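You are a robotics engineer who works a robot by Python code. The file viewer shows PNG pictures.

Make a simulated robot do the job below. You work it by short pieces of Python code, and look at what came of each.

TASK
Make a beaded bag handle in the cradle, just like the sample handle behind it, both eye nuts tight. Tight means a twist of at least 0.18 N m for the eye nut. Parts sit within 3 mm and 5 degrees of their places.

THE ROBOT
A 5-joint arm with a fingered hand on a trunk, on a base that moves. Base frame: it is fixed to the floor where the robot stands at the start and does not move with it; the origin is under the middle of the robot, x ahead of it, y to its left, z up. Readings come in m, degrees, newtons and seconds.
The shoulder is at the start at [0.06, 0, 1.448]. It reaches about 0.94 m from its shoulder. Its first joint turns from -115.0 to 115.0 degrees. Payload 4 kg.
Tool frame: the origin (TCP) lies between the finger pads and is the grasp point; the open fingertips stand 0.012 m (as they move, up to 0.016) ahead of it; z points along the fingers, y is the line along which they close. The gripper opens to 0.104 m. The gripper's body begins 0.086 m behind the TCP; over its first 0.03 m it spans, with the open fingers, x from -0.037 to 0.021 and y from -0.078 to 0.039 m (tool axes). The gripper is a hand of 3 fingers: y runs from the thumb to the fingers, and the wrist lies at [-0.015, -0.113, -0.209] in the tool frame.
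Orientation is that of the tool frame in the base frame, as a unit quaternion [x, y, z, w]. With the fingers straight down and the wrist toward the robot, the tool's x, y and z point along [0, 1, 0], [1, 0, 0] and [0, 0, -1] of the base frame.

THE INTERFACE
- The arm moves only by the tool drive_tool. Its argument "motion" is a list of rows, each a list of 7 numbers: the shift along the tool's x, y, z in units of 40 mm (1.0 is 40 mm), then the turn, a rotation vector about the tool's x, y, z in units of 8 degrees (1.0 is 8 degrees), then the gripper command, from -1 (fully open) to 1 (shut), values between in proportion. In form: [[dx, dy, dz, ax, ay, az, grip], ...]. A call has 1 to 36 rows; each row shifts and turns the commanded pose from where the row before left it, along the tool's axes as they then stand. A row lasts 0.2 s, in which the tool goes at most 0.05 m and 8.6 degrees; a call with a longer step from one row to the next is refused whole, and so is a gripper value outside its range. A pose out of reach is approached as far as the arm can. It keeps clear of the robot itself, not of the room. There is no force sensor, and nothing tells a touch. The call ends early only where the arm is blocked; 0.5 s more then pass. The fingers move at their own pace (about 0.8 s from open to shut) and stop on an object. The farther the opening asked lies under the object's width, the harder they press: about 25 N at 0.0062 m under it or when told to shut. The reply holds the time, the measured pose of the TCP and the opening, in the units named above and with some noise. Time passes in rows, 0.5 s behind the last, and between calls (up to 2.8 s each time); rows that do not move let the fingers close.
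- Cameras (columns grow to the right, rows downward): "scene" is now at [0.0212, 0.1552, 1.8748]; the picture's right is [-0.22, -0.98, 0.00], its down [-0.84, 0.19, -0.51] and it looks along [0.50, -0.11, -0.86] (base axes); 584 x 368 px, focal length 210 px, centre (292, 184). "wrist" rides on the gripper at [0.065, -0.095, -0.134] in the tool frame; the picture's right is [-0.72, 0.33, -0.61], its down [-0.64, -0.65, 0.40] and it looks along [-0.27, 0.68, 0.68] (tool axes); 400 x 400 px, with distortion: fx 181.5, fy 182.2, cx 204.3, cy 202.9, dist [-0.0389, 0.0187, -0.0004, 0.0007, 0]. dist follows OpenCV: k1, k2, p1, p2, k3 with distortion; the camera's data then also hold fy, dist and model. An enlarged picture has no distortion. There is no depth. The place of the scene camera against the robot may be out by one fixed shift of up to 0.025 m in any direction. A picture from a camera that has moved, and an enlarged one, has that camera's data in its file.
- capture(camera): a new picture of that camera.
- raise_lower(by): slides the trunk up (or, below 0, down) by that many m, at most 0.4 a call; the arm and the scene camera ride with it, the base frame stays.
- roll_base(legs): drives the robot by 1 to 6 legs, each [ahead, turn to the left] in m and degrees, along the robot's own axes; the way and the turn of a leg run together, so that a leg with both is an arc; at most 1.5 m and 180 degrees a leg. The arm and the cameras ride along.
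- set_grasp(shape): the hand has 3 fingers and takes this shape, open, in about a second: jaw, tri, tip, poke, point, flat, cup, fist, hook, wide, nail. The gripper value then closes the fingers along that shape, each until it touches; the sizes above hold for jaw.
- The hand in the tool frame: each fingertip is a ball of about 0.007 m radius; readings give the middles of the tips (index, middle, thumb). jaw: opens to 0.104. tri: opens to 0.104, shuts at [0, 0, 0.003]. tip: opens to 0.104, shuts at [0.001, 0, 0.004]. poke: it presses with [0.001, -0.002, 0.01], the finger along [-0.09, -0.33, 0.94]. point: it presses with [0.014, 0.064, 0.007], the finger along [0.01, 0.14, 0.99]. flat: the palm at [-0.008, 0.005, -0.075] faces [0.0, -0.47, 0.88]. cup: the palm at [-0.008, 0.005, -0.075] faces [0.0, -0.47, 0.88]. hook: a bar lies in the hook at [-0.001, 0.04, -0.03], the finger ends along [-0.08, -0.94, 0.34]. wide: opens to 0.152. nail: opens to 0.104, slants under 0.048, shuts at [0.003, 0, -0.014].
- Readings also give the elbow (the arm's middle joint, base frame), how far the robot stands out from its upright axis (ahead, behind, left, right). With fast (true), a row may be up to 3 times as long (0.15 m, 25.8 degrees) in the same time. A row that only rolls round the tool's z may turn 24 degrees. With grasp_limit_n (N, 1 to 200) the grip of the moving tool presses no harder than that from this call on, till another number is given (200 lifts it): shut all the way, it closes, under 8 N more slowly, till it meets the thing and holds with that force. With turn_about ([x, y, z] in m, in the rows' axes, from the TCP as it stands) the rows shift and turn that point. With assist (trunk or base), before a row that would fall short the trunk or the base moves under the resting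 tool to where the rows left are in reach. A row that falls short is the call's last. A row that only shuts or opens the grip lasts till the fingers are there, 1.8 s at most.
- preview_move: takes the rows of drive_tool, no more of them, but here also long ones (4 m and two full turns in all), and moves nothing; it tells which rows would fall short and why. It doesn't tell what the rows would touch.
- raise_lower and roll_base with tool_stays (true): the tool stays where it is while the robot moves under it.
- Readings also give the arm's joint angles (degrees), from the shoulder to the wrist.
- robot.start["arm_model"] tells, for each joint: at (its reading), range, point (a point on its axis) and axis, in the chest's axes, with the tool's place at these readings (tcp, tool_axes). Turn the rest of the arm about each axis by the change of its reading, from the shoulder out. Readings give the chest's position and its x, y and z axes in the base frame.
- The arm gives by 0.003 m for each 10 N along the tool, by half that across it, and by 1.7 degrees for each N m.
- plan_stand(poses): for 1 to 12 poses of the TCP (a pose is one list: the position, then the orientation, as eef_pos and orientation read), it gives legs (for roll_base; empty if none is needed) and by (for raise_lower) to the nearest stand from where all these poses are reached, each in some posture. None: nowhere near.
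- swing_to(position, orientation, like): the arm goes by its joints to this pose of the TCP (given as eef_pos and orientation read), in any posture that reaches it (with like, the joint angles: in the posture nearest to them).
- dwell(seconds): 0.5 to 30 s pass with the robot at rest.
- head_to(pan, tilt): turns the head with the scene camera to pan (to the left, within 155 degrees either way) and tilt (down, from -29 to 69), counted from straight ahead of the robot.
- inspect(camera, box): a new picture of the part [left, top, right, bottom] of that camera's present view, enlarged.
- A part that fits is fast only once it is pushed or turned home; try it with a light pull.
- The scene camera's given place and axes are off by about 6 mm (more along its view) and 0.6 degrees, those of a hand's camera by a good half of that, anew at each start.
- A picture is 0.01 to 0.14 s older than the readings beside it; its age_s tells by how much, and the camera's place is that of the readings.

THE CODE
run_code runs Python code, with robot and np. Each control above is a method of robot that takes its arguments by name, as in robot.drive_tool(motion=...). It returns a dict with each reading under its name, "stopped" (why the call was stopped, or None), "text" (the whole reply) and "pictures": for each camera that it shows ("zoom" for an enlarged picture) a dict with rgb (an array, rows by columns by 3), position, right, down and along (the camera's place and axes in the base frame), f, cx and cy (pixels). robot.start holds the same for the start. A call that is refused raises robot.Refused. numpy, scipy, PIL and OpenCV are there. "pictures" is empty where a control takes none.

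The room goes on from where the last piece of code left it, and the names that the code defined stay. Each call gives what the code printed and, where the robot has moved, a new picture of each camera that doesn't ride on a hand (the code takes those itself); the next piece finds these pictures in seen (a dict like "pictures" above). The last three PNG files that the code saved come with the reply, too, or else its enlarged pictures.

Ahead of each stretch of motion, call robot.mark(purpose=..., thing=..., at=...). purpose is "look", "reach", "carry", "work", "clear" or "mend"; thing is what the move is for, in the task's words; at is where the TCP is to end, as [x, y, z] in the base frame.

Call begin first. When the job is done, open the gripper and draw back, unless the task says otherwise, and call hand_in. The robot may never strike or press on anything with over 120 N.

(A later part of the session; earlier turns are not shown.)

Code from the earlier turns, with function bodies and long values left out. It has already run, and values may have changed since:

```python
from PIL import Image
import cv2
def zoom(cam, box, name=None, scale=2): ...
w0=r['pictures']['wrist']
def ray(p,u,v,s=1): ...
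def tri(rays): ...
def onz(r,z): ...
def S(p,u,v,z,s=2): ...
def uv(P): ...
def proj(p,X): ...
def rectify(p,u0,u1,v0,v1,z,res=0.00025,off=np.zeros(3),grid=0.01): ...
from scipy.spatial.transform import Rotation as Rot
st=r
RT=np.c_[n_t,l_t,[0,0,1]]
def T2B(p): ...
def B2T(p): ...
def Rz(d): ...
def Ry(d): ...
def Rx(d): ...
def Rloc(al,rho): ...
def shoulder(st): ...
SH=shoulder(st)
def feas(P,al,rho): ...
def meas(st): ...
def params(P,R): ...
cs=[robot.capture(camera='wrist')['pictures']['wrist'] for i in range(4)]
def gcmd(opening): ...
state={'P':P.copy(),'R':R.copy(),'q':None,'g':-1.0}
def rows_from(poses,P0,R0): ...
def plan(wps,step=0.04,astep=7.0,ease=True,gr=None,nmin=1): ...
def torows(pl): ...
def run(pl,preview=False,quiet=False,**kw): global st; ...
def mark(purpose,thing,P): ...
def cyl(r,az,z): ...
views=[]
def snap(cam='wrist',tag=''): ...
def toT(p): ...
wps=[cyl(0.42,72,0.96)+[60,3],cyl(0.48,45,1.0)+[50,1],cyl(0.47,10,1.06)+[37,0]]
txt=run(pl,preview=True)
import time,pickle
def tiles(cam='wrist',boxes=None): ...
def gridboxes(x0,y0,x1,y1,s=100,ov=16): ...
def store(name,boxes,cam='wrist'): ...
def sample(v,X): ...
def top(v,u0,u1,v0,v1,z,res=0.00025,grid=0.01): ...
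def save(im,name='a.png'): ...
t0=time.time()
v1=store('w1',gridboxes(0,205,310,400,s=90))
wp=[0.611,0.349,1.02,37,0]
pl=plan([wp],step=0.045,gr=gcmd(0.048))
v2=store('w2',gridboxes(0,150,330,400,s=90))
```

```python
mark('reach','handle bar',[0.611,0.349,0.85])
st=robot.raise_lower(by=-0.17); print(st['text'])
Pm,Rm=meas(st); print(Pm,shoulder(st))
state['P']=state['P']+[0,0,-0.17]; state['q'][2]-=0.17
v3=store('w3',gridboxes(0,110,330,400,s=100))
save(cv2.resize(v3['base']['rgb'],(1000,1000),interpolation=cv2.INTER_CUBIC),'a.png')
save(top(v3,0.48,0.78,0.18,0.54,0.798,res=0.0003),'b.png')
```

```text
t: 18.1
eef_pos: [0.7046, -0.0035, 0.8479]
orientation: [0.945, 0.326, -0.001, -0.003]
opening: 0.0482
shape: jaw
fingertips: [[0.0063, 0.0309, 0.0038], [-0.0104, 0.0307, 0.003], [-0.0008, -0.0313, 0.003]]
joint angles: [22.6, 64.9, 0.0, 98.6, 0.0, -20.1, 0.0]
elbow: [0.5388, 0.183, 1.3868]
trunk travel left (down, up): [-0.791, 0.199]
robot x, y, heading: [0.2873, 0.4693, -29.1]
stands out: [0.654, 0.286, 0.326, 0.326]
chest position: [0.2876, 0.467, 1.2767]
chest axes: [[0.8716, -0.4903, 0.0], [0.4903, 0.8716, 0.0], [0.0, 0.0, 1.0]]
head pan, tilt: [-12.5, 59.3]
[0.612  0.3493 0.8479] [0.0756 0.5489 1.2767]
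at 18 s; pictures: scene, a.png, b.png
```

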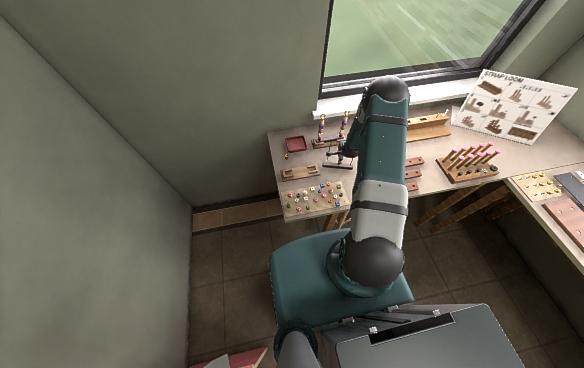

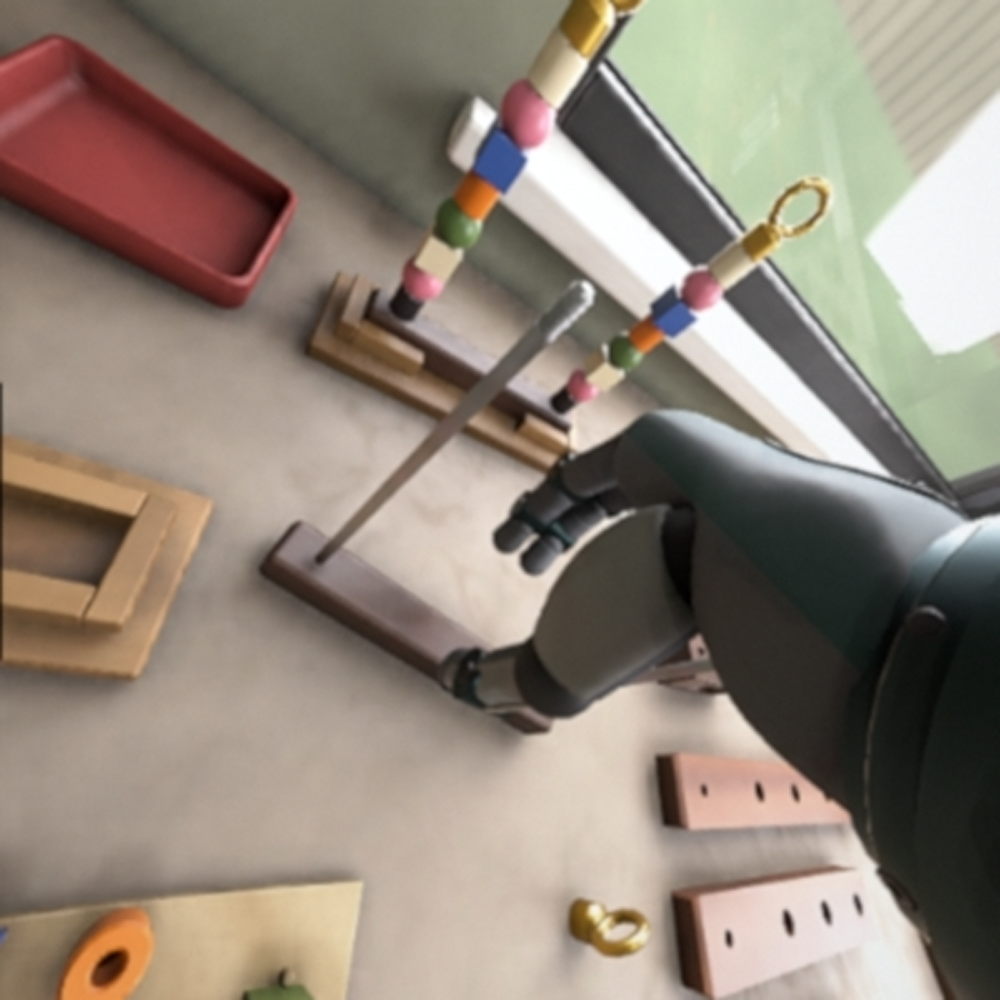

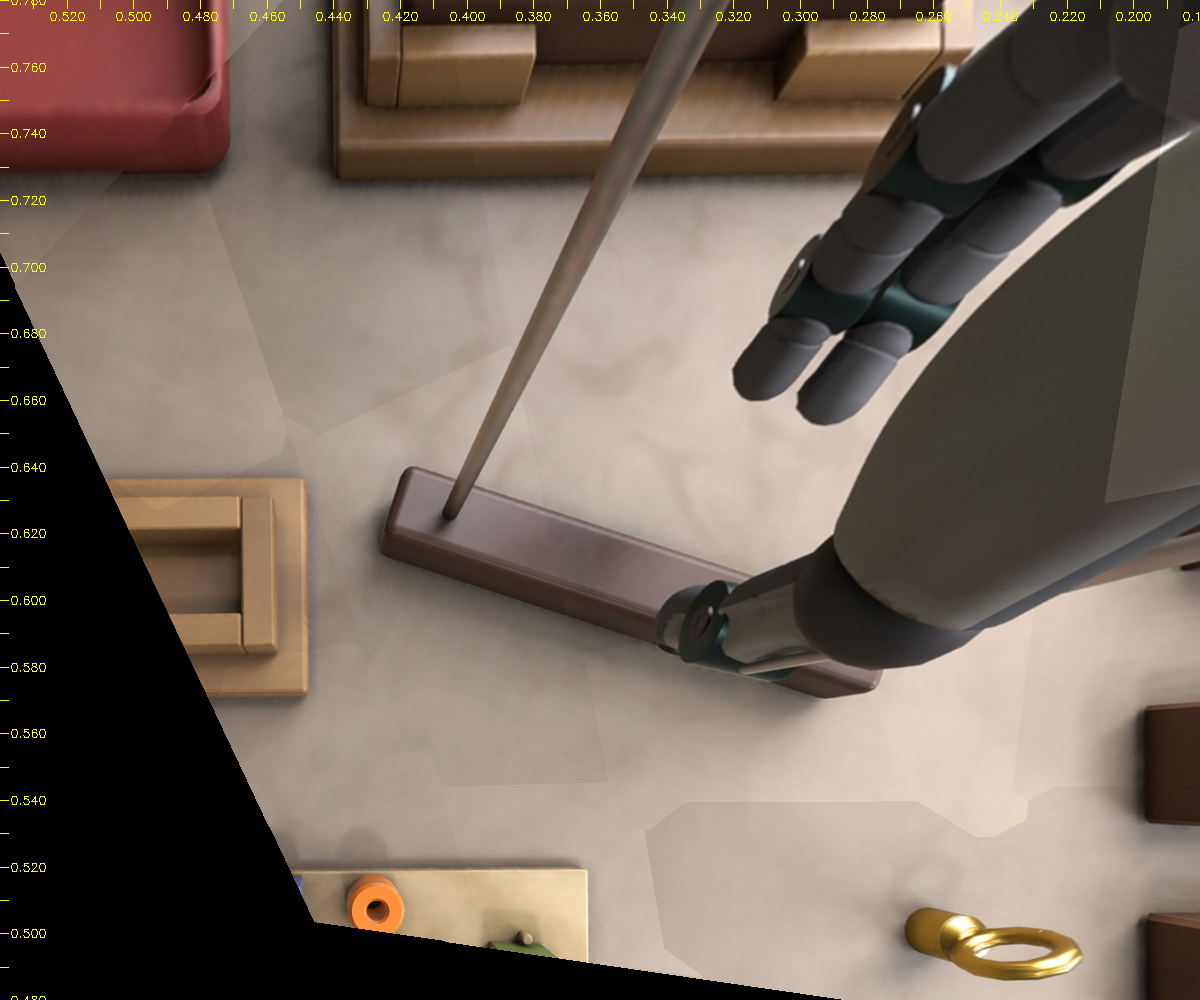

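```python
from scipy import ndimage, optimize
SH=shoulder(st)*0.5+SH*0.5; SH[2]=1.277
def patch(v,c,half=0.012,res=0.0001,ex=np.array([0,-1.,0]),ey=np.array([-1.,0,0])):
    t=np.arange(-half,half+res/2,res); Yg,Xg=np.meshgrid(t,t,indexing='ij')
    X=np.asarray(c)+Xg[...,None]*ex+Yg[...,None]*ey
    return sample(v,X)
def findhole(v,c,search=0.004,rr=(0.0030,0.0035),half=0.012,res=0.0001):
    im=patch(v,c,half,res); g=ndimage.gaussian_filter(np.log(im.astype(float)+12),(1.2,1.2,0))
    gy,gx=np.gradient(g,axis=(0,1)); n=im.shape[0]//2
    ang=np.linspace(0,2*np.pi,72,endpoint=False); ca,sa=np.cos(ang),np.sin(ang)
    gxs=gx.sum(2); gys=gy.sum(2)
    def score(x,y,r):
        xs=x[...,None]+r*ca; ys=y[...,None]+r*sa
        a=ndimage.map_coordinates(gxs,[ys,xs],order=1)*ca+ndimage.map_coordinates(gys,[ys,xs],order=1)*sa
        return np.sqrt(np.abs(a)+1e-4).mean(-1)
    s=int(search/res); xx,yy=np.meshgrid(np.arange(n-s,n+s+1,2.),np.arange(n-s,n+s+1,2.))
    best=None
    for r in np.linspace(rr[0],rr[1],3)/res:
        sc=score(xx,yy,r); i=np.unravel_index(sc.argmax(),sc.shape)
        if best is None or sc[i]>best[0]: best=(sc[i],xx[i],yy[i],r)
    o=optimize.minimize(lambda p:-score(np.array(p[0]),np.array(p[1]),np.clip(p[2],rr[0]/res*0.9,rr[1]/res*1.1)),best[1:],method='Nelder-Mead',options={'xatol':0.02,'initial_simplex':np.array(best[1:])+np.r_[np.zeros((1,3)),np.eye(3)]})
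    x,y,r=o.x; X=np.asarray(c)+np.array([-(y-n)*res,-(x-n)*res,0])
    im=np.ascontiguousarray(im); cv2.circle(im,(int(x*16),int(y*16)),int(r*16),(0,255,255),1,cv2.LINE_AA,4)
    return X,r*res,-o.fun,im
def montage(ims,cols=6,labels=None):
    h,w=ims[0].shape[:2]; rows=(len(ims)+cols-1)//cols; M=np.zeros((rows*h,cols*w,3),np.uint8)
    for i,im in enumerate(ims):
        im=im.copy()
        if labels: cv2.putText(im,str(labels[i]),(3,14),0,0.45,(255,255,0),1)
        M[i//cols*h:(i//cols+1)*h,i%cols*w:(i%cols+1)*w]=im
    return M
pk={'pink1':(287,326),'black1':(444,356),'creamball':(584,330),'ccube2':(747,286),'bcubeF':(960,238),'orF':(1086,233),'gcube':(1274,326),'green1':(226,538),'ccyl1':(391,467),'ccube1':(569,466),'bcyl':(872,346),'pink4':(1085,393),'pink3':(928,463),'cracked':(749,524),'pink2':(392,646),'green2':(571,645)}
beads={k:np.array([0.57-y*0.00025,0.70-x*0.00025,0.798]) for k,(x,y) in pk.items()}
obs=[]  # (view name, landmark, camera centre, unit ray)
def addobs(v,name,X):
    d=np.asarray(X)-v['base']['position']; obs.append((v['name'],name,d/np.linalg.norm(d)))
ims=[]
for k,c in beads.items():
    X,r,s,im=findhole(v1,c); addobs(v1,k,X); ims.append(im); print(k,X,round(r*1000,2))
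for v,ks in ((v2,['bcubeF','orF','gcube','pink4']),(v3,['orF'])):
    for k in ks:
        X,r,s,im=findhole(v,beads[k]+[-0.004,-0.003,0]); addobs(v,k,X); ims.append(im); print(v['name'],k,X,round(r*1000,2))
save(montage(ims),'a.png')
vs3=store('s3',[[275,180,325,212],[305,178,355,215],[278,160,328,192],[310,135,365,180],[275,200,325,228]],cam='scene')
save(cv2.resize(vs3['tiles'][3]['rgb'],None,fx=2,fy=2,interpolation=cv2.INTER_CUBIC),'b.png')
save(top(vs3,0.37,0.67,0.26,0.70,0.798,res=0.00035),'c.png')
```

```text
pink1 [0.4884 0.6282 0.798 ] 3.1
black1 [0.4808 0.5888 0.798 ] 3.22
creamball [0.487 0.554 0.798] 3.35
ccube2 [0.4984 0.5133 0.798 ] 3.02
bcubeF [0.5103 0.4599 0.798 ] 2.83
orF [0.5117 0.4286 0.798 ] 2.63
gcube [0.4887 0.3816 0.798 ] 2.78
green1 [0.4354 0.6434 0.798 ] 3.2
ccyl1 [0.453  0.6022 0.798 ] 3.22
ccube1 [0.4533 0.5578 0.798 ] 3.11
bcyl [0.4834 0.4818 0.798 ] 3.2
pink4 [0.4715 0.4291 0.798 ] 2.71
pink3 [0.454  0.4685 0.798 ] 2.77
cracked [0.4387 0.5131 0.798 ] 2.85
pink2 [0.4083 0.6018 0.798 ] 3.23
green2 [0.4085 0.5577 0.798 ] 2.84
w2 bcubeF [0.5055 0.4566 0.798 ] 3.17
w2 orF [0.5071 0.4249 0.798 ] 2.93
w2 gcube [0.4838 0.3781 0.798 ] 3.14
w2 pink4 [0.4669 0.4253 0.798 ] 2.96
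w3 orF [0.5069 0.4272 0.798 ] 3.0
at 18 s; pictures: a.png, b.png, c.png
```

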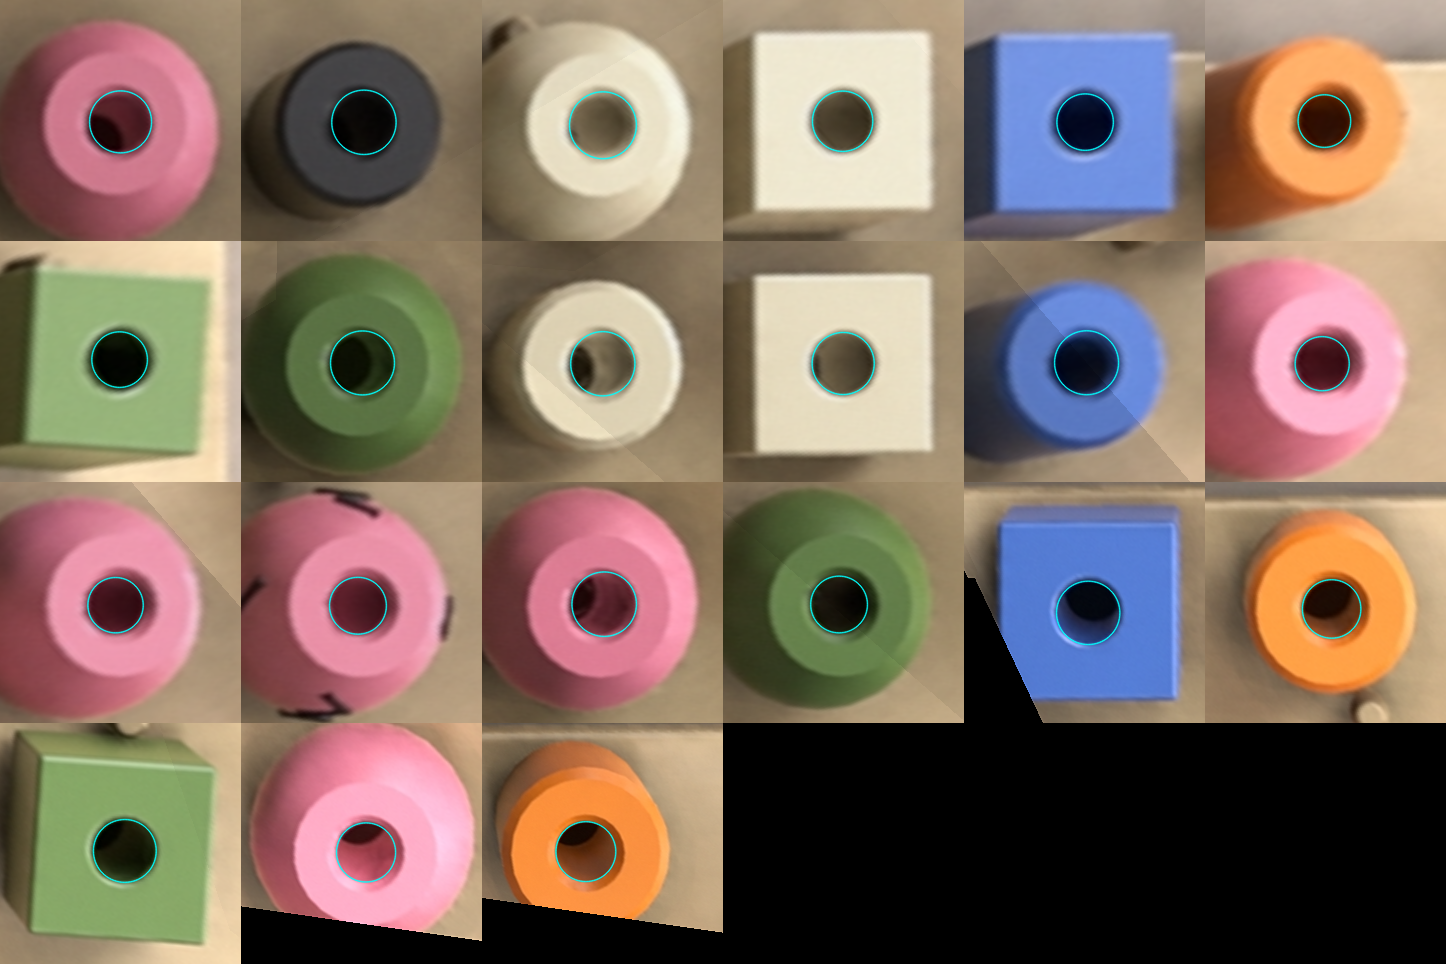

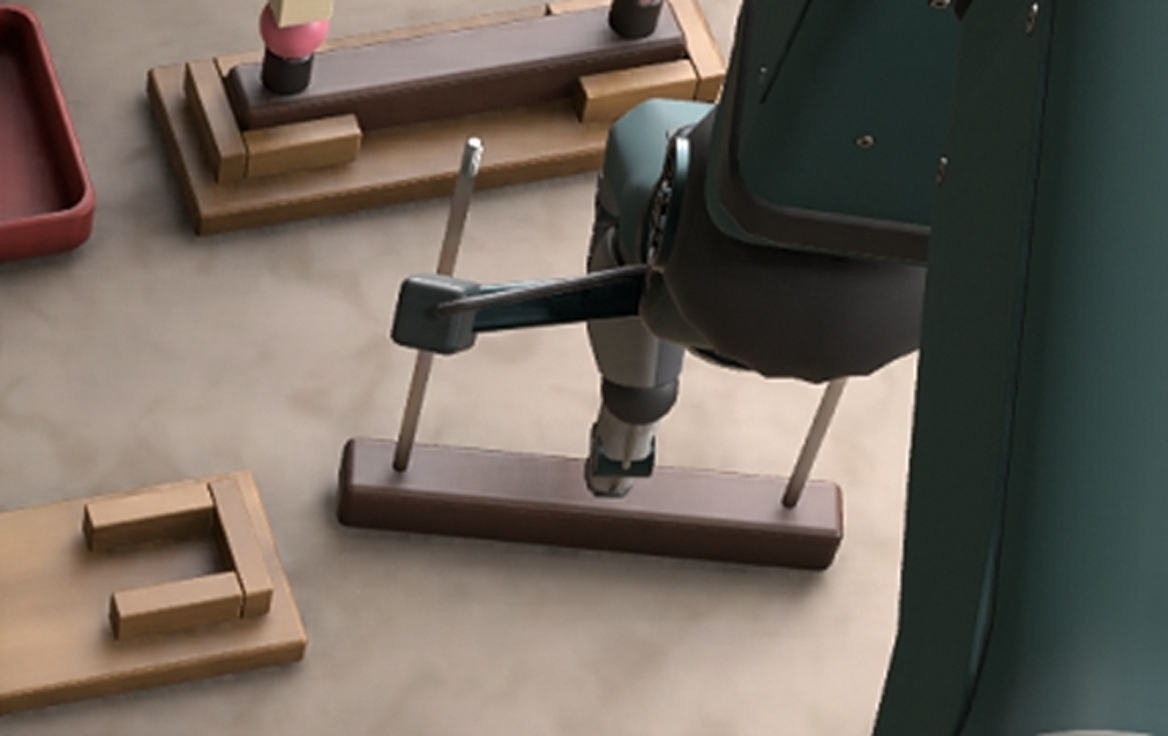

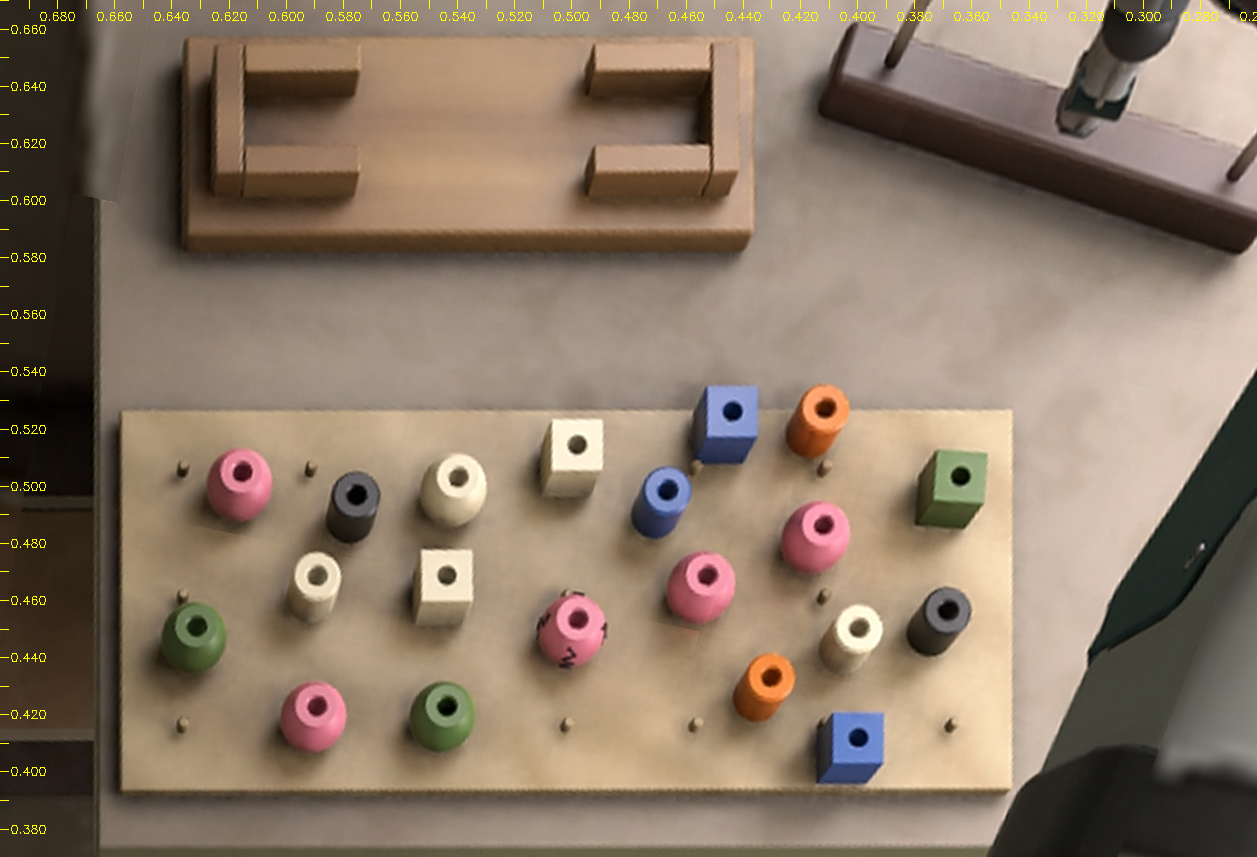

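```python
def virt(v,X,half=0.03,size=600,up=np.array([0,0,1.])):
    """virtual camera at v's centre, aimed at X, upright"""
    o=v['base']['position']; a=np.asarray(X)-o; D=np.linalg.norm(a); a/=D
    r=np.cross(a,up); r/=np.linalg.norm(r); d=np.cross(a,r)
    f=size/2/(half/D); c=(size-1)/2
    yy,xx=np.mgrid[0:size,0:size]
    Xs=o+D*(a+((xx-c)/f)[...,None]*r+((yy-c)/f)[...,None]*d)
    return {'rgb':np.ascontiguousarray(sample(v,Xs)),'position':o,'right':r,'down':d,'along':a,'f':f,'cx':c,'cy':c}
def circ3(p,X,rad,col=(0,255,255)):
    c=proj(p,X)[0]; r=p['f']*rad/np.linalg.norm(np.asarray(X)-p['position'])
    cv2.circle(p['rgb'],(int(c[0]*16),int(c[1]*16)),int(r*16),col,1,cv2.LINE_AA,4)
def poly3(p,Xs,col=(0,255,255),closed=True):
    cv2.polylines(p['rgb'],[(proj(p,np.array(Xs))*16).astype(np.int32)],closed,col,1,cv2.LINE_AA,4)
for v in (v1,v2,v3):
    Pm,Rm=v['meas']; b=v['base']; print(Rm.T@(b['position']-Pm),Rm.T@b['right'],Rm.T@b['down'],Rm.T@b['along'])
Pm,Rm=v3['meas']
vz=store('w3z',[[170,190,237,257],[165,235,232,302]]); v3['tiles']+=vz['tiles']; views.pop()
p=virt(v3,Pm,half=0.045,size=900)
for t in st['fingertips']: circ3(p,Pm+Rm@np.array(t),0.007)
save(p['rgb'],'a.png')
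ims=[];lab=[]
for v,cs_ in ((v1,[(0.634,0.637),(0.591,0.637),(0.634,0.588),(0.599,0.588)]),(v2,[(0.631,0.456),(0.587,0.456),(0.631,0.505),(0.596,0.505)]),(v3,[(0.631,0.458),(0.585,0.458)])):
    for c in cs_:
        ims.append(patch(v,[*c,0.798],half=0.014)); lab.append(v['name']+str(c))
save(montage(ims,5,lab),'b.png')
```

```text
[ 0.0635 -0.0919 -0.1319] [-0.718   0.3269 -0.6145] [-0.6411 -0.6543  0.4011] [-0.271   0.682   0.6793]
[ 0.0628 -0.0935 -0.1341] [-0.7195  0.3253 -0.6136] [-0.6399 -0.6539  0.4037] [-0.2699  0.6831  0.6786]
[ 0.0644 -0.0952 -0.1337] [-0.7188  0.3248 -0.6146] [-0.6404 -0.6534  0.4037] [-0.2705  0.6838  0.6777]
at 18 s; pictures: a.png, b.png
```

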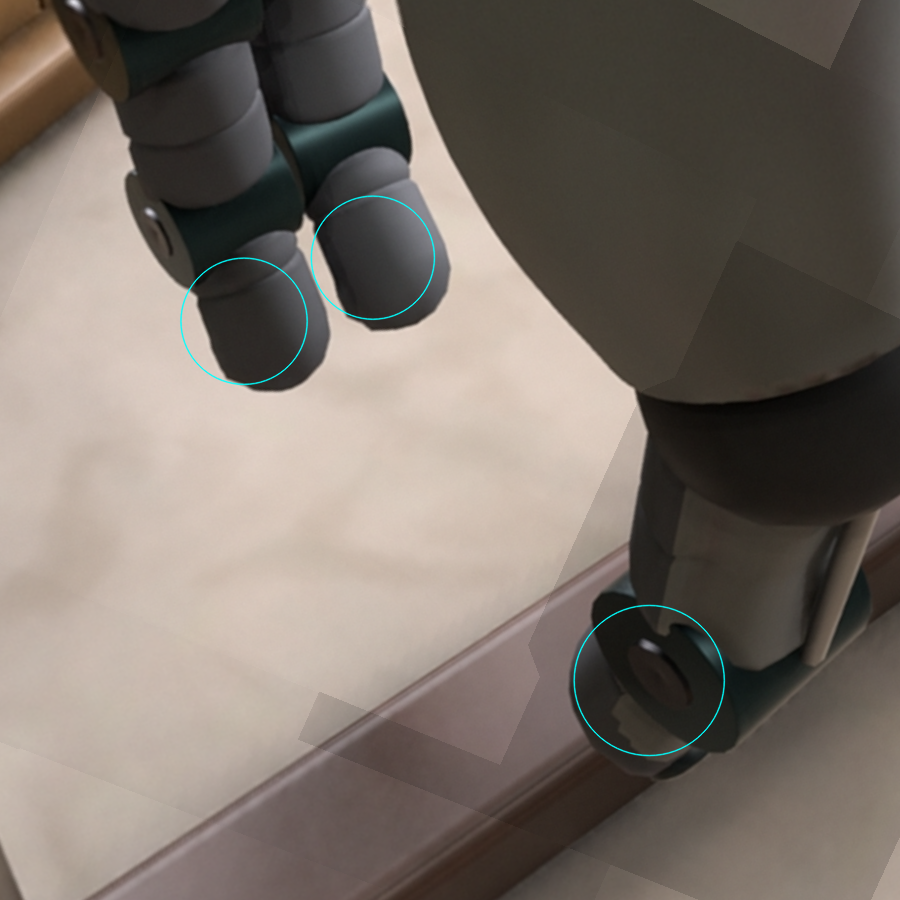

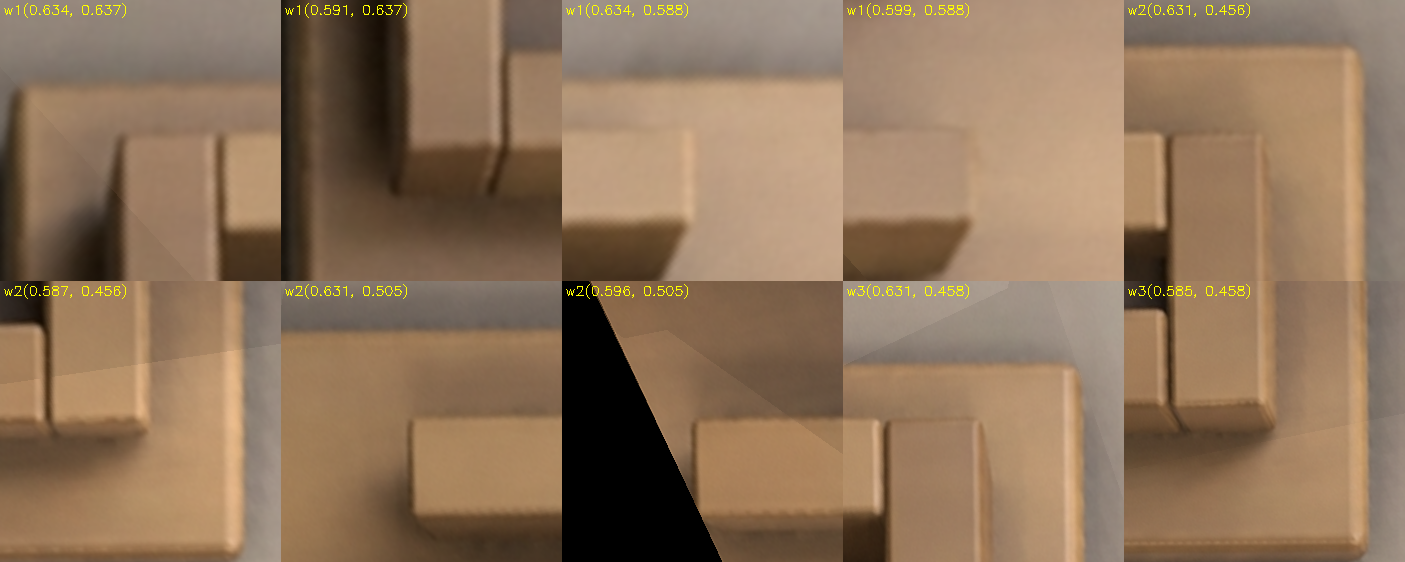

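```python
for v in (v1,v2,v3):
    print(v['name'],'cmd',v['cmd'][0],'meas',v['meas'][0])
    Pc,Rc=v['cmd']
    for t in [v['base']]+v['tiles'][::4]+v['tiles'][-1:]:
        print('  ',t['position'],t['along'],t['age_s'],Rc.T@(t['position']-Pc),Rc.T@t['along'])
for p_,s_ in ((w0,robot.start),):
    Pm=np.array(s_['eef_pos']);Rm=Rot.from_quat(s_['orientation']).as_matrix(); print(Rm.T@(p_['position']-Pm),Rm.T@p_['right'],Rm.T@p_['down'],Rm.T@p_['along'])
Pm=np.array(r['eef_pos']);Rm=Rot.from_quat(r['orientation']).as_matrix(); p_=cs[0]; print(Rm.T@(p_['position']-Pm),Rm.T@p_['right'],Rm.T@p_['down'],Rm.T@p_['along'])
print(robot.capture(camera='wrist')['text'], robot.capture(camera='wrist')['taken'])
```

```text
w1 cmd [0.5383 0.6311 1.06  ] meas [0.5389 0.6322 1.0588]
   [0.4391 0.6817 1.1909] [ 0.7126 -0.1699 -0.6807] 0.038 [ 0.0642 -0.091  -0.1309] [-0.2693  0.6813  0.6807]
   [0.4391 0.6817 1.1909] [ 0.7126 -0.1699 -0.6807] 0.038 [ 0.0642 -0.091  -0.1309] [-0.2693  0.6813  0.6807]
   [0.4391 0.6817 1.1909] [ 0.7126 -0.1699 -0.6807] 0.038 [ 0.0642 -0.091  -0.1309] [-0.2693  0.6813  0.6807]
   [0.4391 0.6817 1.1909] [ 0.7126 -0.1699 -0.6807] 0.038 [ 0.0642 -0.091  -0.1309] [-0.2693  0.6813  0.6807]
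   [0.4391 0.6817 1.1909] [ 0.7126 -0.1699 -0.6807] 0.038 [ 0.0642 -0.091  -0.1309] [-0.2693  0.6813  0.6807]
w2 cmd [0.611 0.349 1.02 ] meas [0.6118 0.35   1.018 ]
   [0.5493 0.4429 1.1527] [ 0.5289 -0.5039 -0.6829] 0.023 [ 0.0638 -0.0924 -0.1327] [-0.2686  0.6793  0.6829]
   [0.5493 0.4429 1.1527] [ 0.5289 -0.5039 -0.6829] 0.023 [ 0.0638 -0.0924 -0.1327] [-0.2686  0.6793  0.6829]
   [0.5493 0.4429 1.1527] [ 0.5289 -0.5039 -0.6829] 0.023 [ 0.0638 -0.0924 -0.1327] [-0.2686  0.6793  0.6829]
   [0.5493 0.4429 1.1527] [ 0.5289 -0.5039 -0.6829] 0.023 [ 0.0638 -0.0924 -0.1327] [-0.2686  0.6793  0.6829]
   [0.5493 0.4429 1.1527] [ 0.5289 -0.5039 -0.6829] 0.023 [ 0.0638 -0.0924 -0.1327] [-0.2686  0.6793  0.6829]
   [0.5493 0.4429 1.1527] [ 0.5289 -0.5039 -0.6829] 0.023 [ 0.0638 -0.0924 -0.1327] [-0.2686  0.6793  0.6829]
   [0.5493 0.4429 1.1527] [ 0.5289 -0.5039 -0.6829] 0.023 [ 0.0638 -0.0924 -0.1327] [-0.2686  0.6793  0.6829]
w3 cmd [0.611 0.349 0.85 ] meas [0.612  0.3493 0.8479]
   [0.5485 0.4442 0.9822] [ 0.5293 -0.5047 -0.682 ] 0.023 [ 0.0648 -0.0937 -0.1322] [-0.2693  0.6799  0.682 ]
   [0.5485 0.4442 0.9822] [ 0.5293 -0.5047 -0.682 ] 0.023 [ 0.0648 -0.0937 -0.1322] [-0.2693  0.6799  0.682 ]
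   [0.5485 0.4442 0.9822] [ 0.5293 -0.5047 -0.682 ] 0.023 [ 0.0648 -0.0937 -0.1322] [-0.2693  0.6799  0.682 ]
   [0.5485 0.4442 0.9822] [ 0.5293 -0.5047 -0.682 ] 0.023 [ 0.0648 -0.0937 -0.1322] [-0.2693  0.6799  0.682 ]
   [0.5485 0.4442 0.9822] [ 0.5293 -0.5047 -0.682 ] 0.023 [ 0.0648 -0.0937 -0.1322] [-0.2693  0.6799  0.682 ]
   [0.5485 0.4442 0.9822] [ 0.5293 -0.5047 -0.682 ] 0.023 [ 0.0648 -0.0937 -0.1322] [-0.2693  0.6799  0.682 ]
   [0.5485 0.4442 0.9822] [ 0.5293 -0.5047 -0.682 ] 0.023 [ 0.0648 -0.0937 -0.1322] [-0.2693  0.6799  0.682 ]
[ 0.0649 -0.0959 -0.133 ] [-0.7202  0.325  -0.613 ] [-0.6393 -0.654   0.4044] [-0.2696  0.683   0.6788]
Traceback (most recent call last):
  File "code22", line 8, in <module>
    Pm=np.array(r['eef_pos']);Rm=Rot.from_quat(r['orientation']).as_matrix(); p_=cs[0]; print(Rm.T@(p_['position']-Pm),Rm.T@p_['right'],Rm.T@p_['down'],Rm.T@p_['along'])
                ~^^^^^^^^^^^
IndexError: invalid index to scalar variable.
at 18 s; pictures: none, as the robot has not moved
```

```python
def pp(v,name,c,x,y,half=0.014,res=0.0001):
    n=half/res; addobs(v,name,np.array([c[0]-(y-n)*res,c[1]-(x-n)*res,c[2] if len(c)>2 else 0.798]))
pp(v1,'L_far_out',(0.634,0.637),123,137); pp(v1,'L_far_seam',(0.634,0.637),219,135); pp(v1,'B_FL',(0.634,0.637),19,88)
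pp(v1,'L_near_out',(0.591,0.637),127,145); pp(v1,'L_near_seam',(0.591,0.637),220,145); pp(v1,'L_near_in',(0.591,0.637),223,53)
pp(v1,'L_fw_f',(0.634,0.588),130,131); pp(v1,'L_fw_n',(0.634,0.588),130,221); pp(v1,'L_nw_f',(0.599,0.588),127,130); pp(v1,'L_nw_n',(0.599,0.588),127,219)
pp(v2,'R_far_out',(0.631,0.456),139,135); pp(v2,'R_far_seam',(0.631,0.456),44,135); pp(v2,'B_FR',(0.631,0.456),234,47); pp(v2,'R_far_in',(0.631,0.456),43,231)
pp(v2,'R_near_out',(0.587,0.456),146,151); pp(v2,'R_near_seam',(0.587,0.456),48,151); pp(v2,'R_near_in',(0.587,0.456),46,43); pp(v2,'B_NR',(0.587,0.456),238,265)
pp(v2,'R_fw_f',(0.631,0.505),131,138); pp(v2,'R_fw_n',(0.631,0.505),131,233)
pp(v3,'R_far_out',(0.631,0.458),136,140); pp(v3,'R_far_seam',(0.631,0.458),41,140); pp(v3,'B_FR',(0.631,0.458),231,86)
pp(v3,'R_near_out',(0.585,0.458),139,121); pp(v3,'R_near_seam',(0.585,0.458),46,122); pp(v3,'R_near_in',(0.585,0.458),45,29); pp(v3,'B_NR',(0.585,0.458),236,260)
# scene views
sp={'pink1':(243,471),'black1':(357,494),'creamball':(459,477),'ccube2':(577,444),'bcubeF':(732,410),'orF':(826,408),'gcube':(961,476),'green1':(197,626),'ccyl1':(318,574),'ccube1':(447,574),'bcyl':(667,490),'pink4':(823,525),'pink3':(708,575),'cracked':(578,619),'pink2':(317,706),'green2':(447,706),'orN':(772,676),'ccyl2':(859,628),'black2':(947,610),'bcubeN':(858,737)}
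ims=[]
for k,(x,y) in sp.items():
    X,rr,s,im=findhole(vs3,np.array([0.67-y*0.00035,0.70-x*0.00035,0.798]),search=0.002); addobs(vs3,k,X); ims.append(im); beads.setdefault(k,X+[-0.013,0.018,0])
save(montage(ims,7),'a.png')
ims=[];lab=[]
for c in [(0.655,0.622),(0.611,0.622),(0.655,0.574),(0.619,0.574),(0.655,0.443),(0.611,0.443),(0.655,0.492),(0.619,0.492),(0.590,0.635),(0.590,0.437)]:
    ims.append(patch(vs3,[*c,0.798],half=0.014)); lab.append(str(c))
save(montage(ims,5,lab),'b.png')
ims=[]
for v,tips in ((v1,robot.start['fingertips']),(v3,st['fingertips'])):
    b=v['base']; Rc=np.c_[b['right'],b['down'],b['along']]
    Rct=np.array([[-0.7195,0.3252,-0.6136],[-0.6399,-0.6538,0.4039],[-0.2700,0.6831,0.6785]]).T
    Rm=Rc@Rct.T; Pm=b['position']-Rm@np.array([0.065,-0.095,-0.134]); v['tool']=(Pm,Rm)
    for i,t in enumerate(tips):
        X=Pm+Rm@np.array(t); p=virt(v,X,half=0.02,size=400); circ3(p,X,0.007); ims.append(p['rgb']); v['tipview%d'%i]=p
save(montage(ims,3),'c.png')
```

```text
at 18 s; pictures: a.png, b.png, c.png
```

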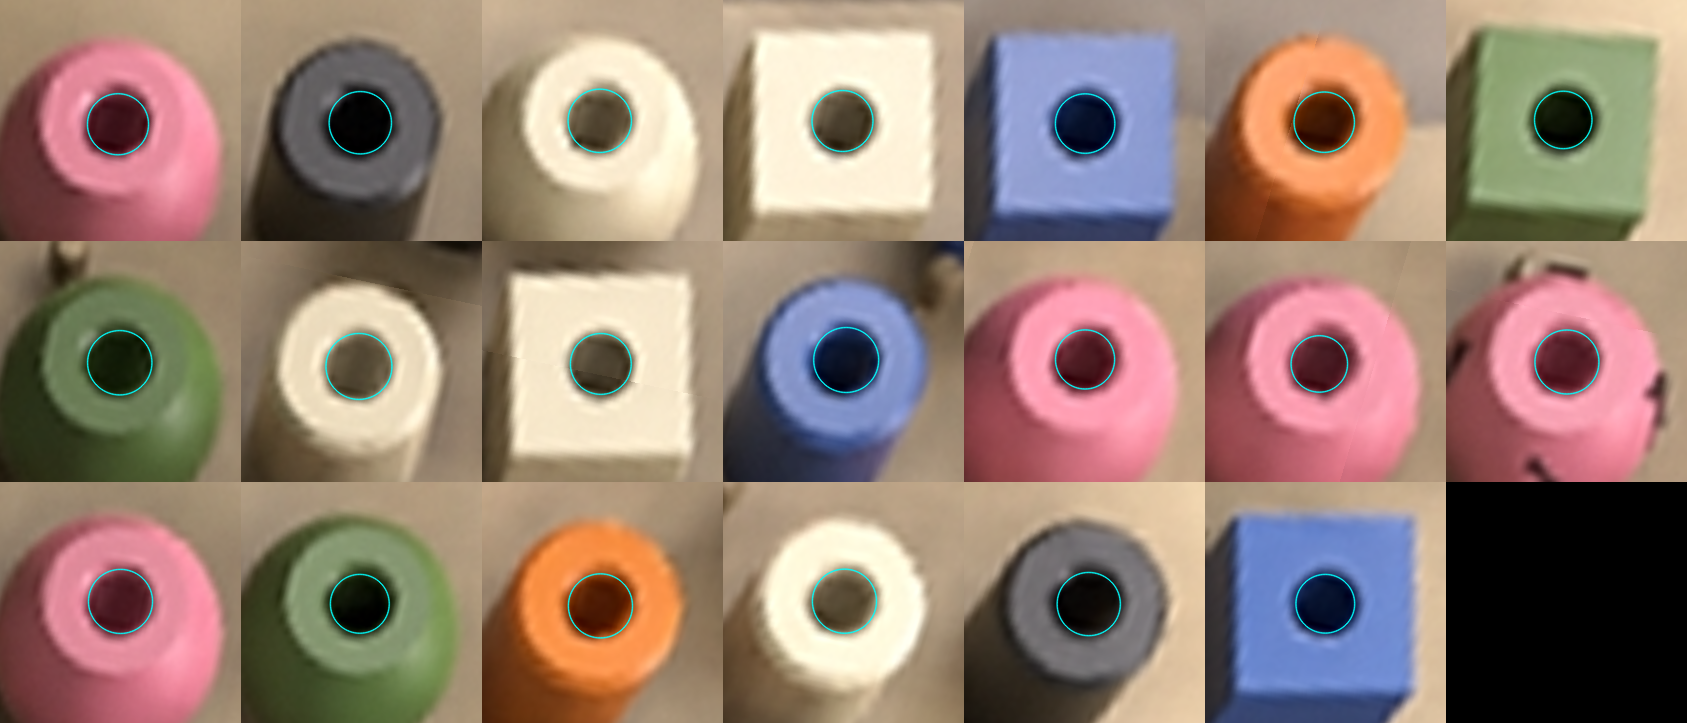

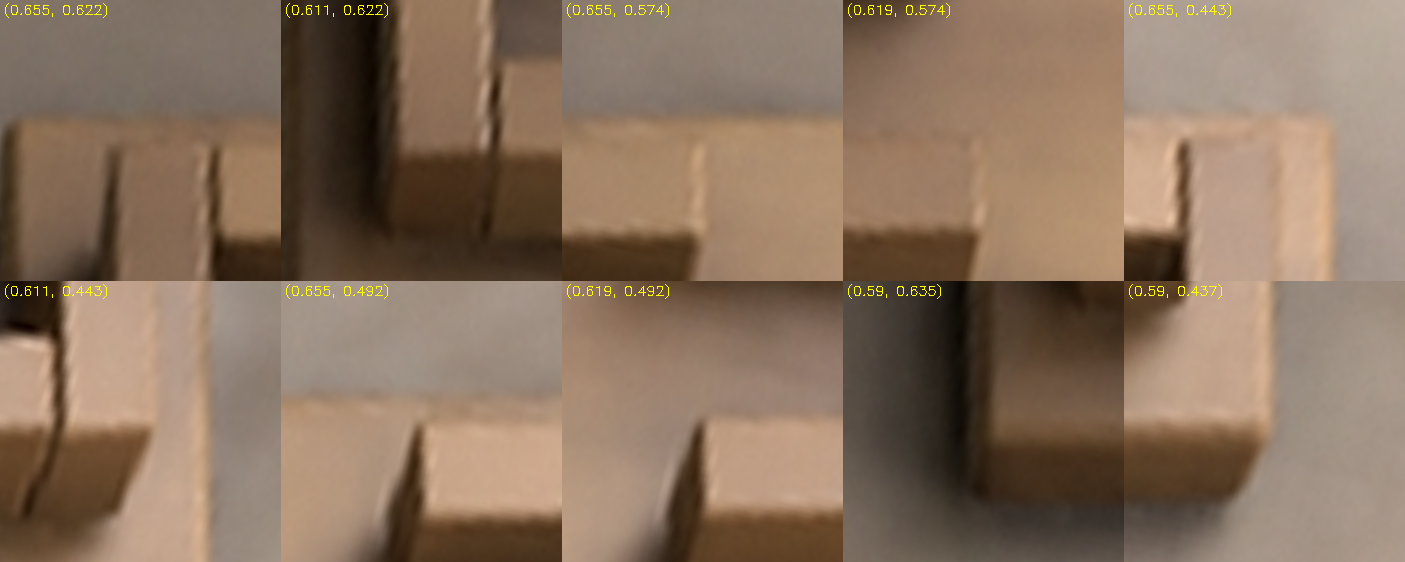

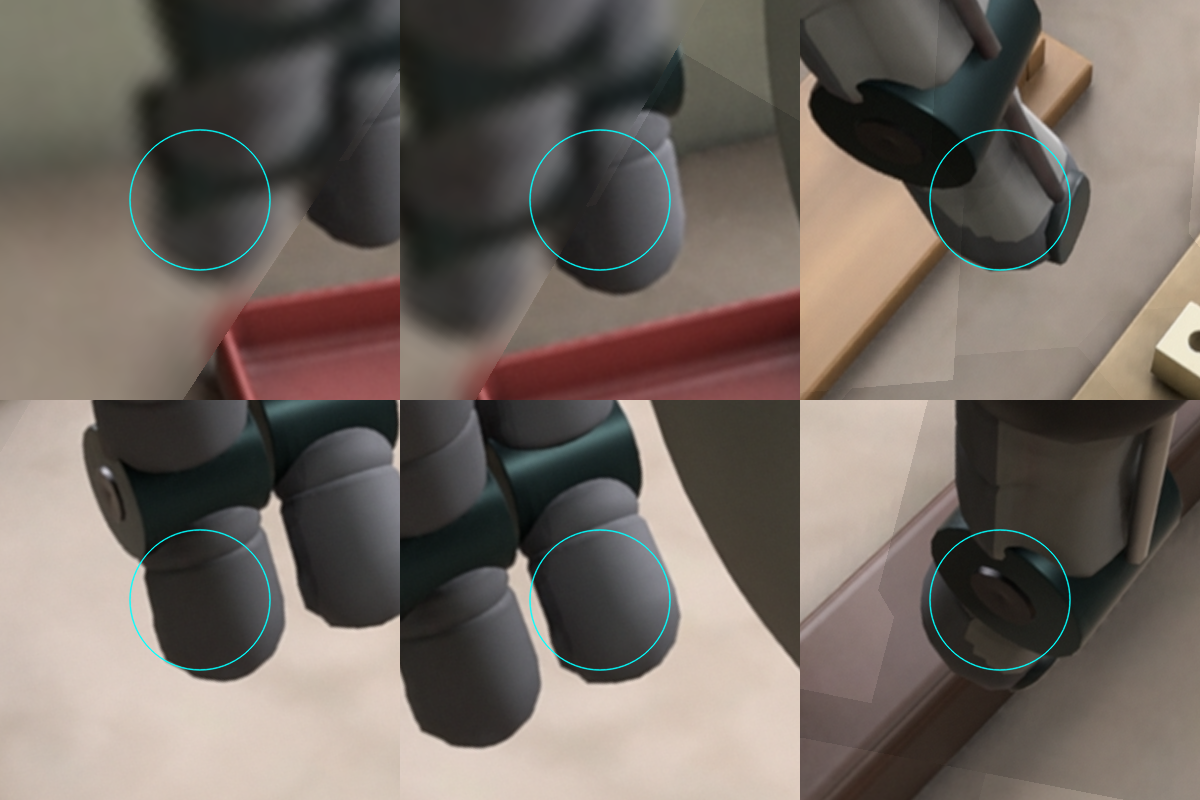

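```python
v=vs3
pp(v,'L_far_out',(0.655,0.622),119,144); pp(v,'L_far_seam',(0.655,0.622),214,144); pp(v,'B_FL',(0.655,0.622),15,122)
pp(v,'L_near_out',(0.611,0.622),116,154); pp(v,'L_near_seam',(0.611,0.622),211,154); pp(v,'L_near_in',(0.611,0.622),215,60)
pp(v,'L_fw_f',(0.655,0.574),139,142); pp(v,'L_fw_n',(0.655,0.574),137,234); pp(v,'L_nw_f',(0.619,0.574),137,137); pp(v,'L_nw_n',(0.619,0.574),136,230)
pp(v,'R_far_out',(0.655,0.443),153,139); pp(v,'R_far_seam',(0.655,0.443),60,140); pp(v,'B_FR',(0.655,0.443),208,117); pp(v,'R_far_in',(0.655,0.443),58,231)
pp(v,'R_near_out',(0.611,0.443),153,147); pp(v,'R_near_seam',(0.611,0.443),58,148); pp(v,'R_near_in',(0.611,0.443),58,54)
pp(v,'R_fw_f',(0.655,0.492),142,142); pp(v,'R_fw_n',(0.655,0.492),142,234); pp(v,'B_NR',(0.590,0.437),145,146)
# rod feet (from the rectified pictures)
addobs(v1,'rodL0',[0.78-428*.00035,0.70-837*.00035,0.798]); addobs(v1,'rodR0',[0.78-536*.00035,0.70-1173*.00035,0.798])
addobs(v2,'rodL0',[0.78-437.5*.00035,0.70-850*.00035,0.798]); addobs(v2,'rodR0',[0.78-546.5*.00035,0.70-1185*.00035,0.798])
addobs(v3,'rodL0',[0.78-514*.0003,0.54-450*.0003,0.798])
addobs(v1,'boardFR',[0.57-209*.00025,0.70-1315*.00025,0.798]); addobs(v2,'boardFR',[0.78-748*.00035,0.70-977*.00035,0.798]); addobs(v3,'boardFR',[0.78-869*.0003,0.54-587*.0003,0.798]); addobs(vs3,'boardFR',[0.67-410*.00035,0.70-1012*.00035,0.798])
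addobs(v1,'boardFL',[0.57-220*.00025,0.70-122*.00025,0.798]); addobs(vs3,'boardFL',[0.67-410*.00035,0.70-122*.00035,0.798])
cam_t=np.array([0.065,-0.095,-0.134]); U_,_,Vt=np.linalg.svd(Rct); Rct=U_@Vt
def toolpose(v):
    b=v['base']; Rc=np.c_[b['right'],b['down'],b['along']]; Rm=Rc@Rct.T; U_,_,Vt=np.linalg.svd(Rm); Rm=U_@Vt
    return b['position']-Rm@cam_t,Rm
tipobs=[]
for v,i,(x,y),tips in ((v3,0,(220,217),st['fingertips']),(v3,1,(214,218),st['fingertips']),(v3,2,(200,215),st['fingertips']),(v1,1,(219,228),robot.start['fingertips'])):
    o,d=ray(v['tipview%d'%i],x,y); tipobs.append((toolpose(v)[1].T@d,np.array(tips[i])))
def group(n):
    if n in beads: return 'bead'
    if n[:2] in('L_','R_'): return 'wall'
    if n[:2]=='B_': return 'plate'
    if n[:5]=='board': return 'board'
    if n[:3]=='rod' and n[-1]=='0': return 'bar'
    return n
def RV(x): return Rot.from_rotvec(x).as_matrix()
def BA(vnames,obs,L0,verbose=True,extra=None):
    V={v['name']:v for v in views}; names=sorted({o[1] for o in obs if o[0] in vnames}); gs=sorted({group(n) for n in names})
    x0=np.r_[np.zeros(6+6*len(vnames)),np.array([L0[n][:2] for n in names]).ravel(),[np.mean([L0[n][2] for n in names if group(n)==g]) for g in gs]]
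    ob=[o for o in obs if o[0] in vnames]; iv=np.array([vnames.index(o[0]) for o in ob]); il=np.array([names.index(o[1]) for o in ob]); D=np.array([o[2] for o in ob]); ig=np.array([gs.index(group(n)) for n in names])
    TP={n:toolpose(V[n]) for n in vnames if V[n]['cam']=='wrist'}
    def unpack(x):
        m=x[:6]; pv=x[6:6+6*len(vnames)].reshape(-1,6); xy=x[6+6*len(vnames):-len(gs)].reshape(-1,2); Ls=np.c_[xy,x[-len(gs):][ig]]
        C=[];Rr=[];TT={}
        for k,n in enumerate(vnames):
            if n in TP:
                P,R=TP[n]; P1=P+pv[k,:3]; R1=RV(pv[k,3:])@R; TT[n]=(P1,R1)
                C.append(P1+R1@(cam_t+m[:3])); Rr.append(R1@RV(m[3:])@R.T)
            else: C.append(V[n]['base']['position']+pv[k,:3]); Rr.append(RV(pv[k,3:]))
        return m,pv,Ls,np.array(C),np.array(Rr),TT
    def res(x,parts=False):
        m,pv,Ls,C,Rr,TT=unpack(x); d=np.einsum('nij,nj->ni',Rr[iv],D); e=np.cross(Ls[il]-C[iv],d)
        out=[e.ravel()/0.00025,m[:3]/0.003,m[3:]/np.radians(0.35)]
        for k,n in enumerate(vnames):
            if n in TP:
                P1,R1=TT[n]; Pm,Rm=V[n]['meas']
                out+=[pv[k,:3]/0.0012,(P1-Pm)/0.0008,pv[k,3:]/np.radians(0.15)]
            else: out+=[pv[k,:3]/0.03,pv[k,3:]/np.radians(0.7)]
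        for dt,X in tipobs: out.append(np.cross(X-(cam_t+m[:3]),RV(m[3:])@dt)/0.0012)
        if extra: out+=extra(m,dict(zip(names,Ls)),TT)
        if parts: return e
        return np.concatenate(out)
    s=optimize.least_squares(res,x0,loss='soft_l1',f_scale=2.5,x_scale=0.001)
    m,pv,Ls,C,Rr,TT=unpack(s.x); e=np.linalg.norm(res(s.x,True),axis=1)
    if verbose:
        cov=np.linalg.inv(s.jac.T@s.jac); sd=np.sqrt(np.diag(cov))
        print('mount',m[:3]*1000,np.degrees(m[3:]),'sd',sd[:3]*1000,np.degrees(sd[3:6]))
        for k,n in enumerate(vnames):
            print(n,pv[k,:3]*1000,np.degrees(pv[k,3:]),'rms',np.sqrt((e[iv==k]**2).mean())*1000 if (iv==k).any() else None, ('vs cmd',(TT[n][0]-V[n]['cmd'][0])*1000,np.degrees(Rot.from_matrix(TT[n][1]@V[n]['cmd'][1].T).as_rotvec())) if n in TT else '')
        print(dict(zip(gs,s.x[-len(gs):].round(4))),sd[-len(gs):]*1000)
        print('worst',[(ob[i][0],ob[i][1],round(e[i]*1000,2)) for i in np.argsort(-e)[:5]])
    return m,dict(zip(names,Ls)),{n:(C[k],Rr[k]) for k,n in enumerate(vnames)},TT
Vd={v['name']:v for v in views}
L0={}
for vn,n,d in obs: L0.setdefault(n,onz((Vd[vn]['base']['position'],d),0.798))
mount,LM,CAM,TT=BA(['w1','w2','w3','s3'],obs,L0)
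for k,x in LM.items(): print(k,x)
```

```text
mount [ 2.2717 -0.3283 -4.2357] [-0.0521  0.1414  0.3145] sd [1.0042 1.5648 1.828 ] [0.1925 0.1583 0.2188]
w1 [-2.5494  0.6238  1.5868] [ 0.0195  0.0058 -0.0106] rms 0.15882295263169988 ('vs cmd', array([ 1.1394,  0.3536, -1.791 ]), array([-0.0714,  0.2048,  0.1043]))
w2 [-0.0687  2.2889 -0.0549] [-0.0045  0.0428 -0.0361] rms 0.37008268874223565 ('vs cmd', array([ 1.2337,  0.7009, -1.9685]), array([0.1373, 0.3835, 0.0648]))
w3 [0.225  0.345  0.0693] [ 0.0083 -0.0436 -0.0427] rms 0.18106382906181975 ('vs cmd', array([ 0.8064, -0.0216, -2.1908]), array([0.0759, 0.2698, 0.0671]))
s3 [-11.6948  10.2988  -5.3481] [0.2407 0.1897 0.1661] rms 0.17432274951434815 
{'bar': np.float64(0.7986), 'bead': np.float64(0.8004), 'board': np.float64(0.7824), 'plate': np.float64(0.7874), 'wall': np.float64(0.8022)} [2.4749 2.403  2.4516 2.4676 2.382 ]
worst [('w2', 'R_near_out', np.float64(1.06)), ('w2', 'R_near_seam', np.float64(0.87)), ('s3', 'R_near_out', np.float64(0.46)), ('s3', 'R_near_seam', np.float64(0.36)), ('w1', 'rodL0', np.float64(0.36))]
B_FL [0.6443 0.6504 0.7874]
B_FR [0.645  0.4515 0.7874]
B_NR [0.5766 0.4515 0.7874]
L_far_out [0.6319 0.6412 0.8022]
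L_far_seam [0.632  0.6317 0.8022]
L_fw_f [0.6321 0.5916 0.8022]
L_fw_n [0.6231 0.5917 0.8022]
L_near_in [0.597  0.6315 0.8022]
L_near_out [0.5878 0.6412 0.8022]
L_near_seam [0.5878 0.6318 0.8022]
L_nw_f [0.5972 0.5919 0.8022]
L_nw_n [0.5881 0.5919 0.8022]
R_far_in [0.6232 0.4705 0.8022]
R_far_out [0.6325 0.461  0.8022]
R_far_seam [0.6325 0.4703 0.8022]
R_fw_f [0.6325 0.5106 0.8022]
R_fw_n [0.6231 0.5106 0.8022]
R_near_in [0.5977 0.4703 0.8022]
R_near_out [0.588  0.4608 0.8022]
R_near_seam [0.5879 0.4703 0.8022]
bcubeF [0.5065 0.4621 0.8004]
bcubeN [0.3939 0.4183 0.8004]
bcyl [0.4795 0.4842 0.8004]
black1 [0.4776 0.5918 0.8004]
black2 [0.4377 0.3873 0.8004]
boardFL [0.5163 0.6724 0.7824]
boardFR [0.5169 0.3586 0.7824]
ccube1 [0.4498 0.5607 0.8004]
ccube2 [0.495  0.5158 0.8004]
ccyl1 [0.4497 0.6055 0.8004]
ccyl2 [0.4318 0.418  0.8004]
cracked [0.4347 0.5155 0.8004]
creamball [0.4837 0.5567 0.8004]
gcube [0.4842 0.3834 0.8004]
green1 [0.4321 0.6471 0.8004]
green2 [0.4045 0.5607 0.8004]
orF [0.5077 0.4302 0.8004]
orN [0.4147 0.4483 0.8004]
pink1 [0.4854 0.6315 0.8004]
pink2 [0.4046 0.6054 0.8004]
pink3 [0.4498 0.4709 0.8004]
pink4 [0.4674 0.4309 0.8004]
rodL0 [0.6282 0.4067 0.7986]
rodR0 [0.589  0.2886 0.7986]
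at 18 s; pictures: none, as the robot has not moved
```

```python
def solve_yaw(P,yaw):
    def f(x):
        y=feas(P,x[0],x[1])[:,1]; return [y[2]*57.3,np.degrees(np.arctan2(y[1],y[0]))-yaw]
    return optimize.fsolve(f,[37,0])
BIAS=np.array([0.001,0.0003,-0.002])   # true minus commanded
crc=np.array([0.6102,0.551,0.80]); ar=solve_yaw(crc,0.17); print(ar)
bc=(LM['rodL0']+LM['rodR0'])/2
Rg=feas(bc,*ar); Pg=np.r_[bc[:2],0.7945]-Rg@np.array([-0.0015,0,0])-BIAS
print(Pg,np.degrees(np.arctan2(Rg[1,1],Rg[0,1])))
pl=plan([[*(Pg+[0,0,0.025]),*ar],[*Pg,*ar]],step=0.02)
mark('reach','handle bar',Pg); run(pl)
v4=store('w4',gridboxes(40,130,260,330,s=90))
Pm,Rm=meas(st)
p=virt(v4,Pm,half=0.09,size=900); save(p['rgb'],'a.png')
vs=store('s4',[[310,140,365,180]],cam='scene'); save(cv2.resize(vs['tiles'][0]['rgb'],None,fx=2,fy=2,interpolation=cv2.INTER_CUBIC),'b.png')
```

```text
[37.0144 -1.8416]
[0.6081 0.3488 0.7965] -20.640486017847213
t 19.3 rows 4 stopped None P [0.6069 0.3504 0.793 ] err mm [-1.2094  1.6373 -3.471 ] ang [0.   0.34 0.18] open 0.0482
at 19 s; pictures: scene, a.png, b.png
```

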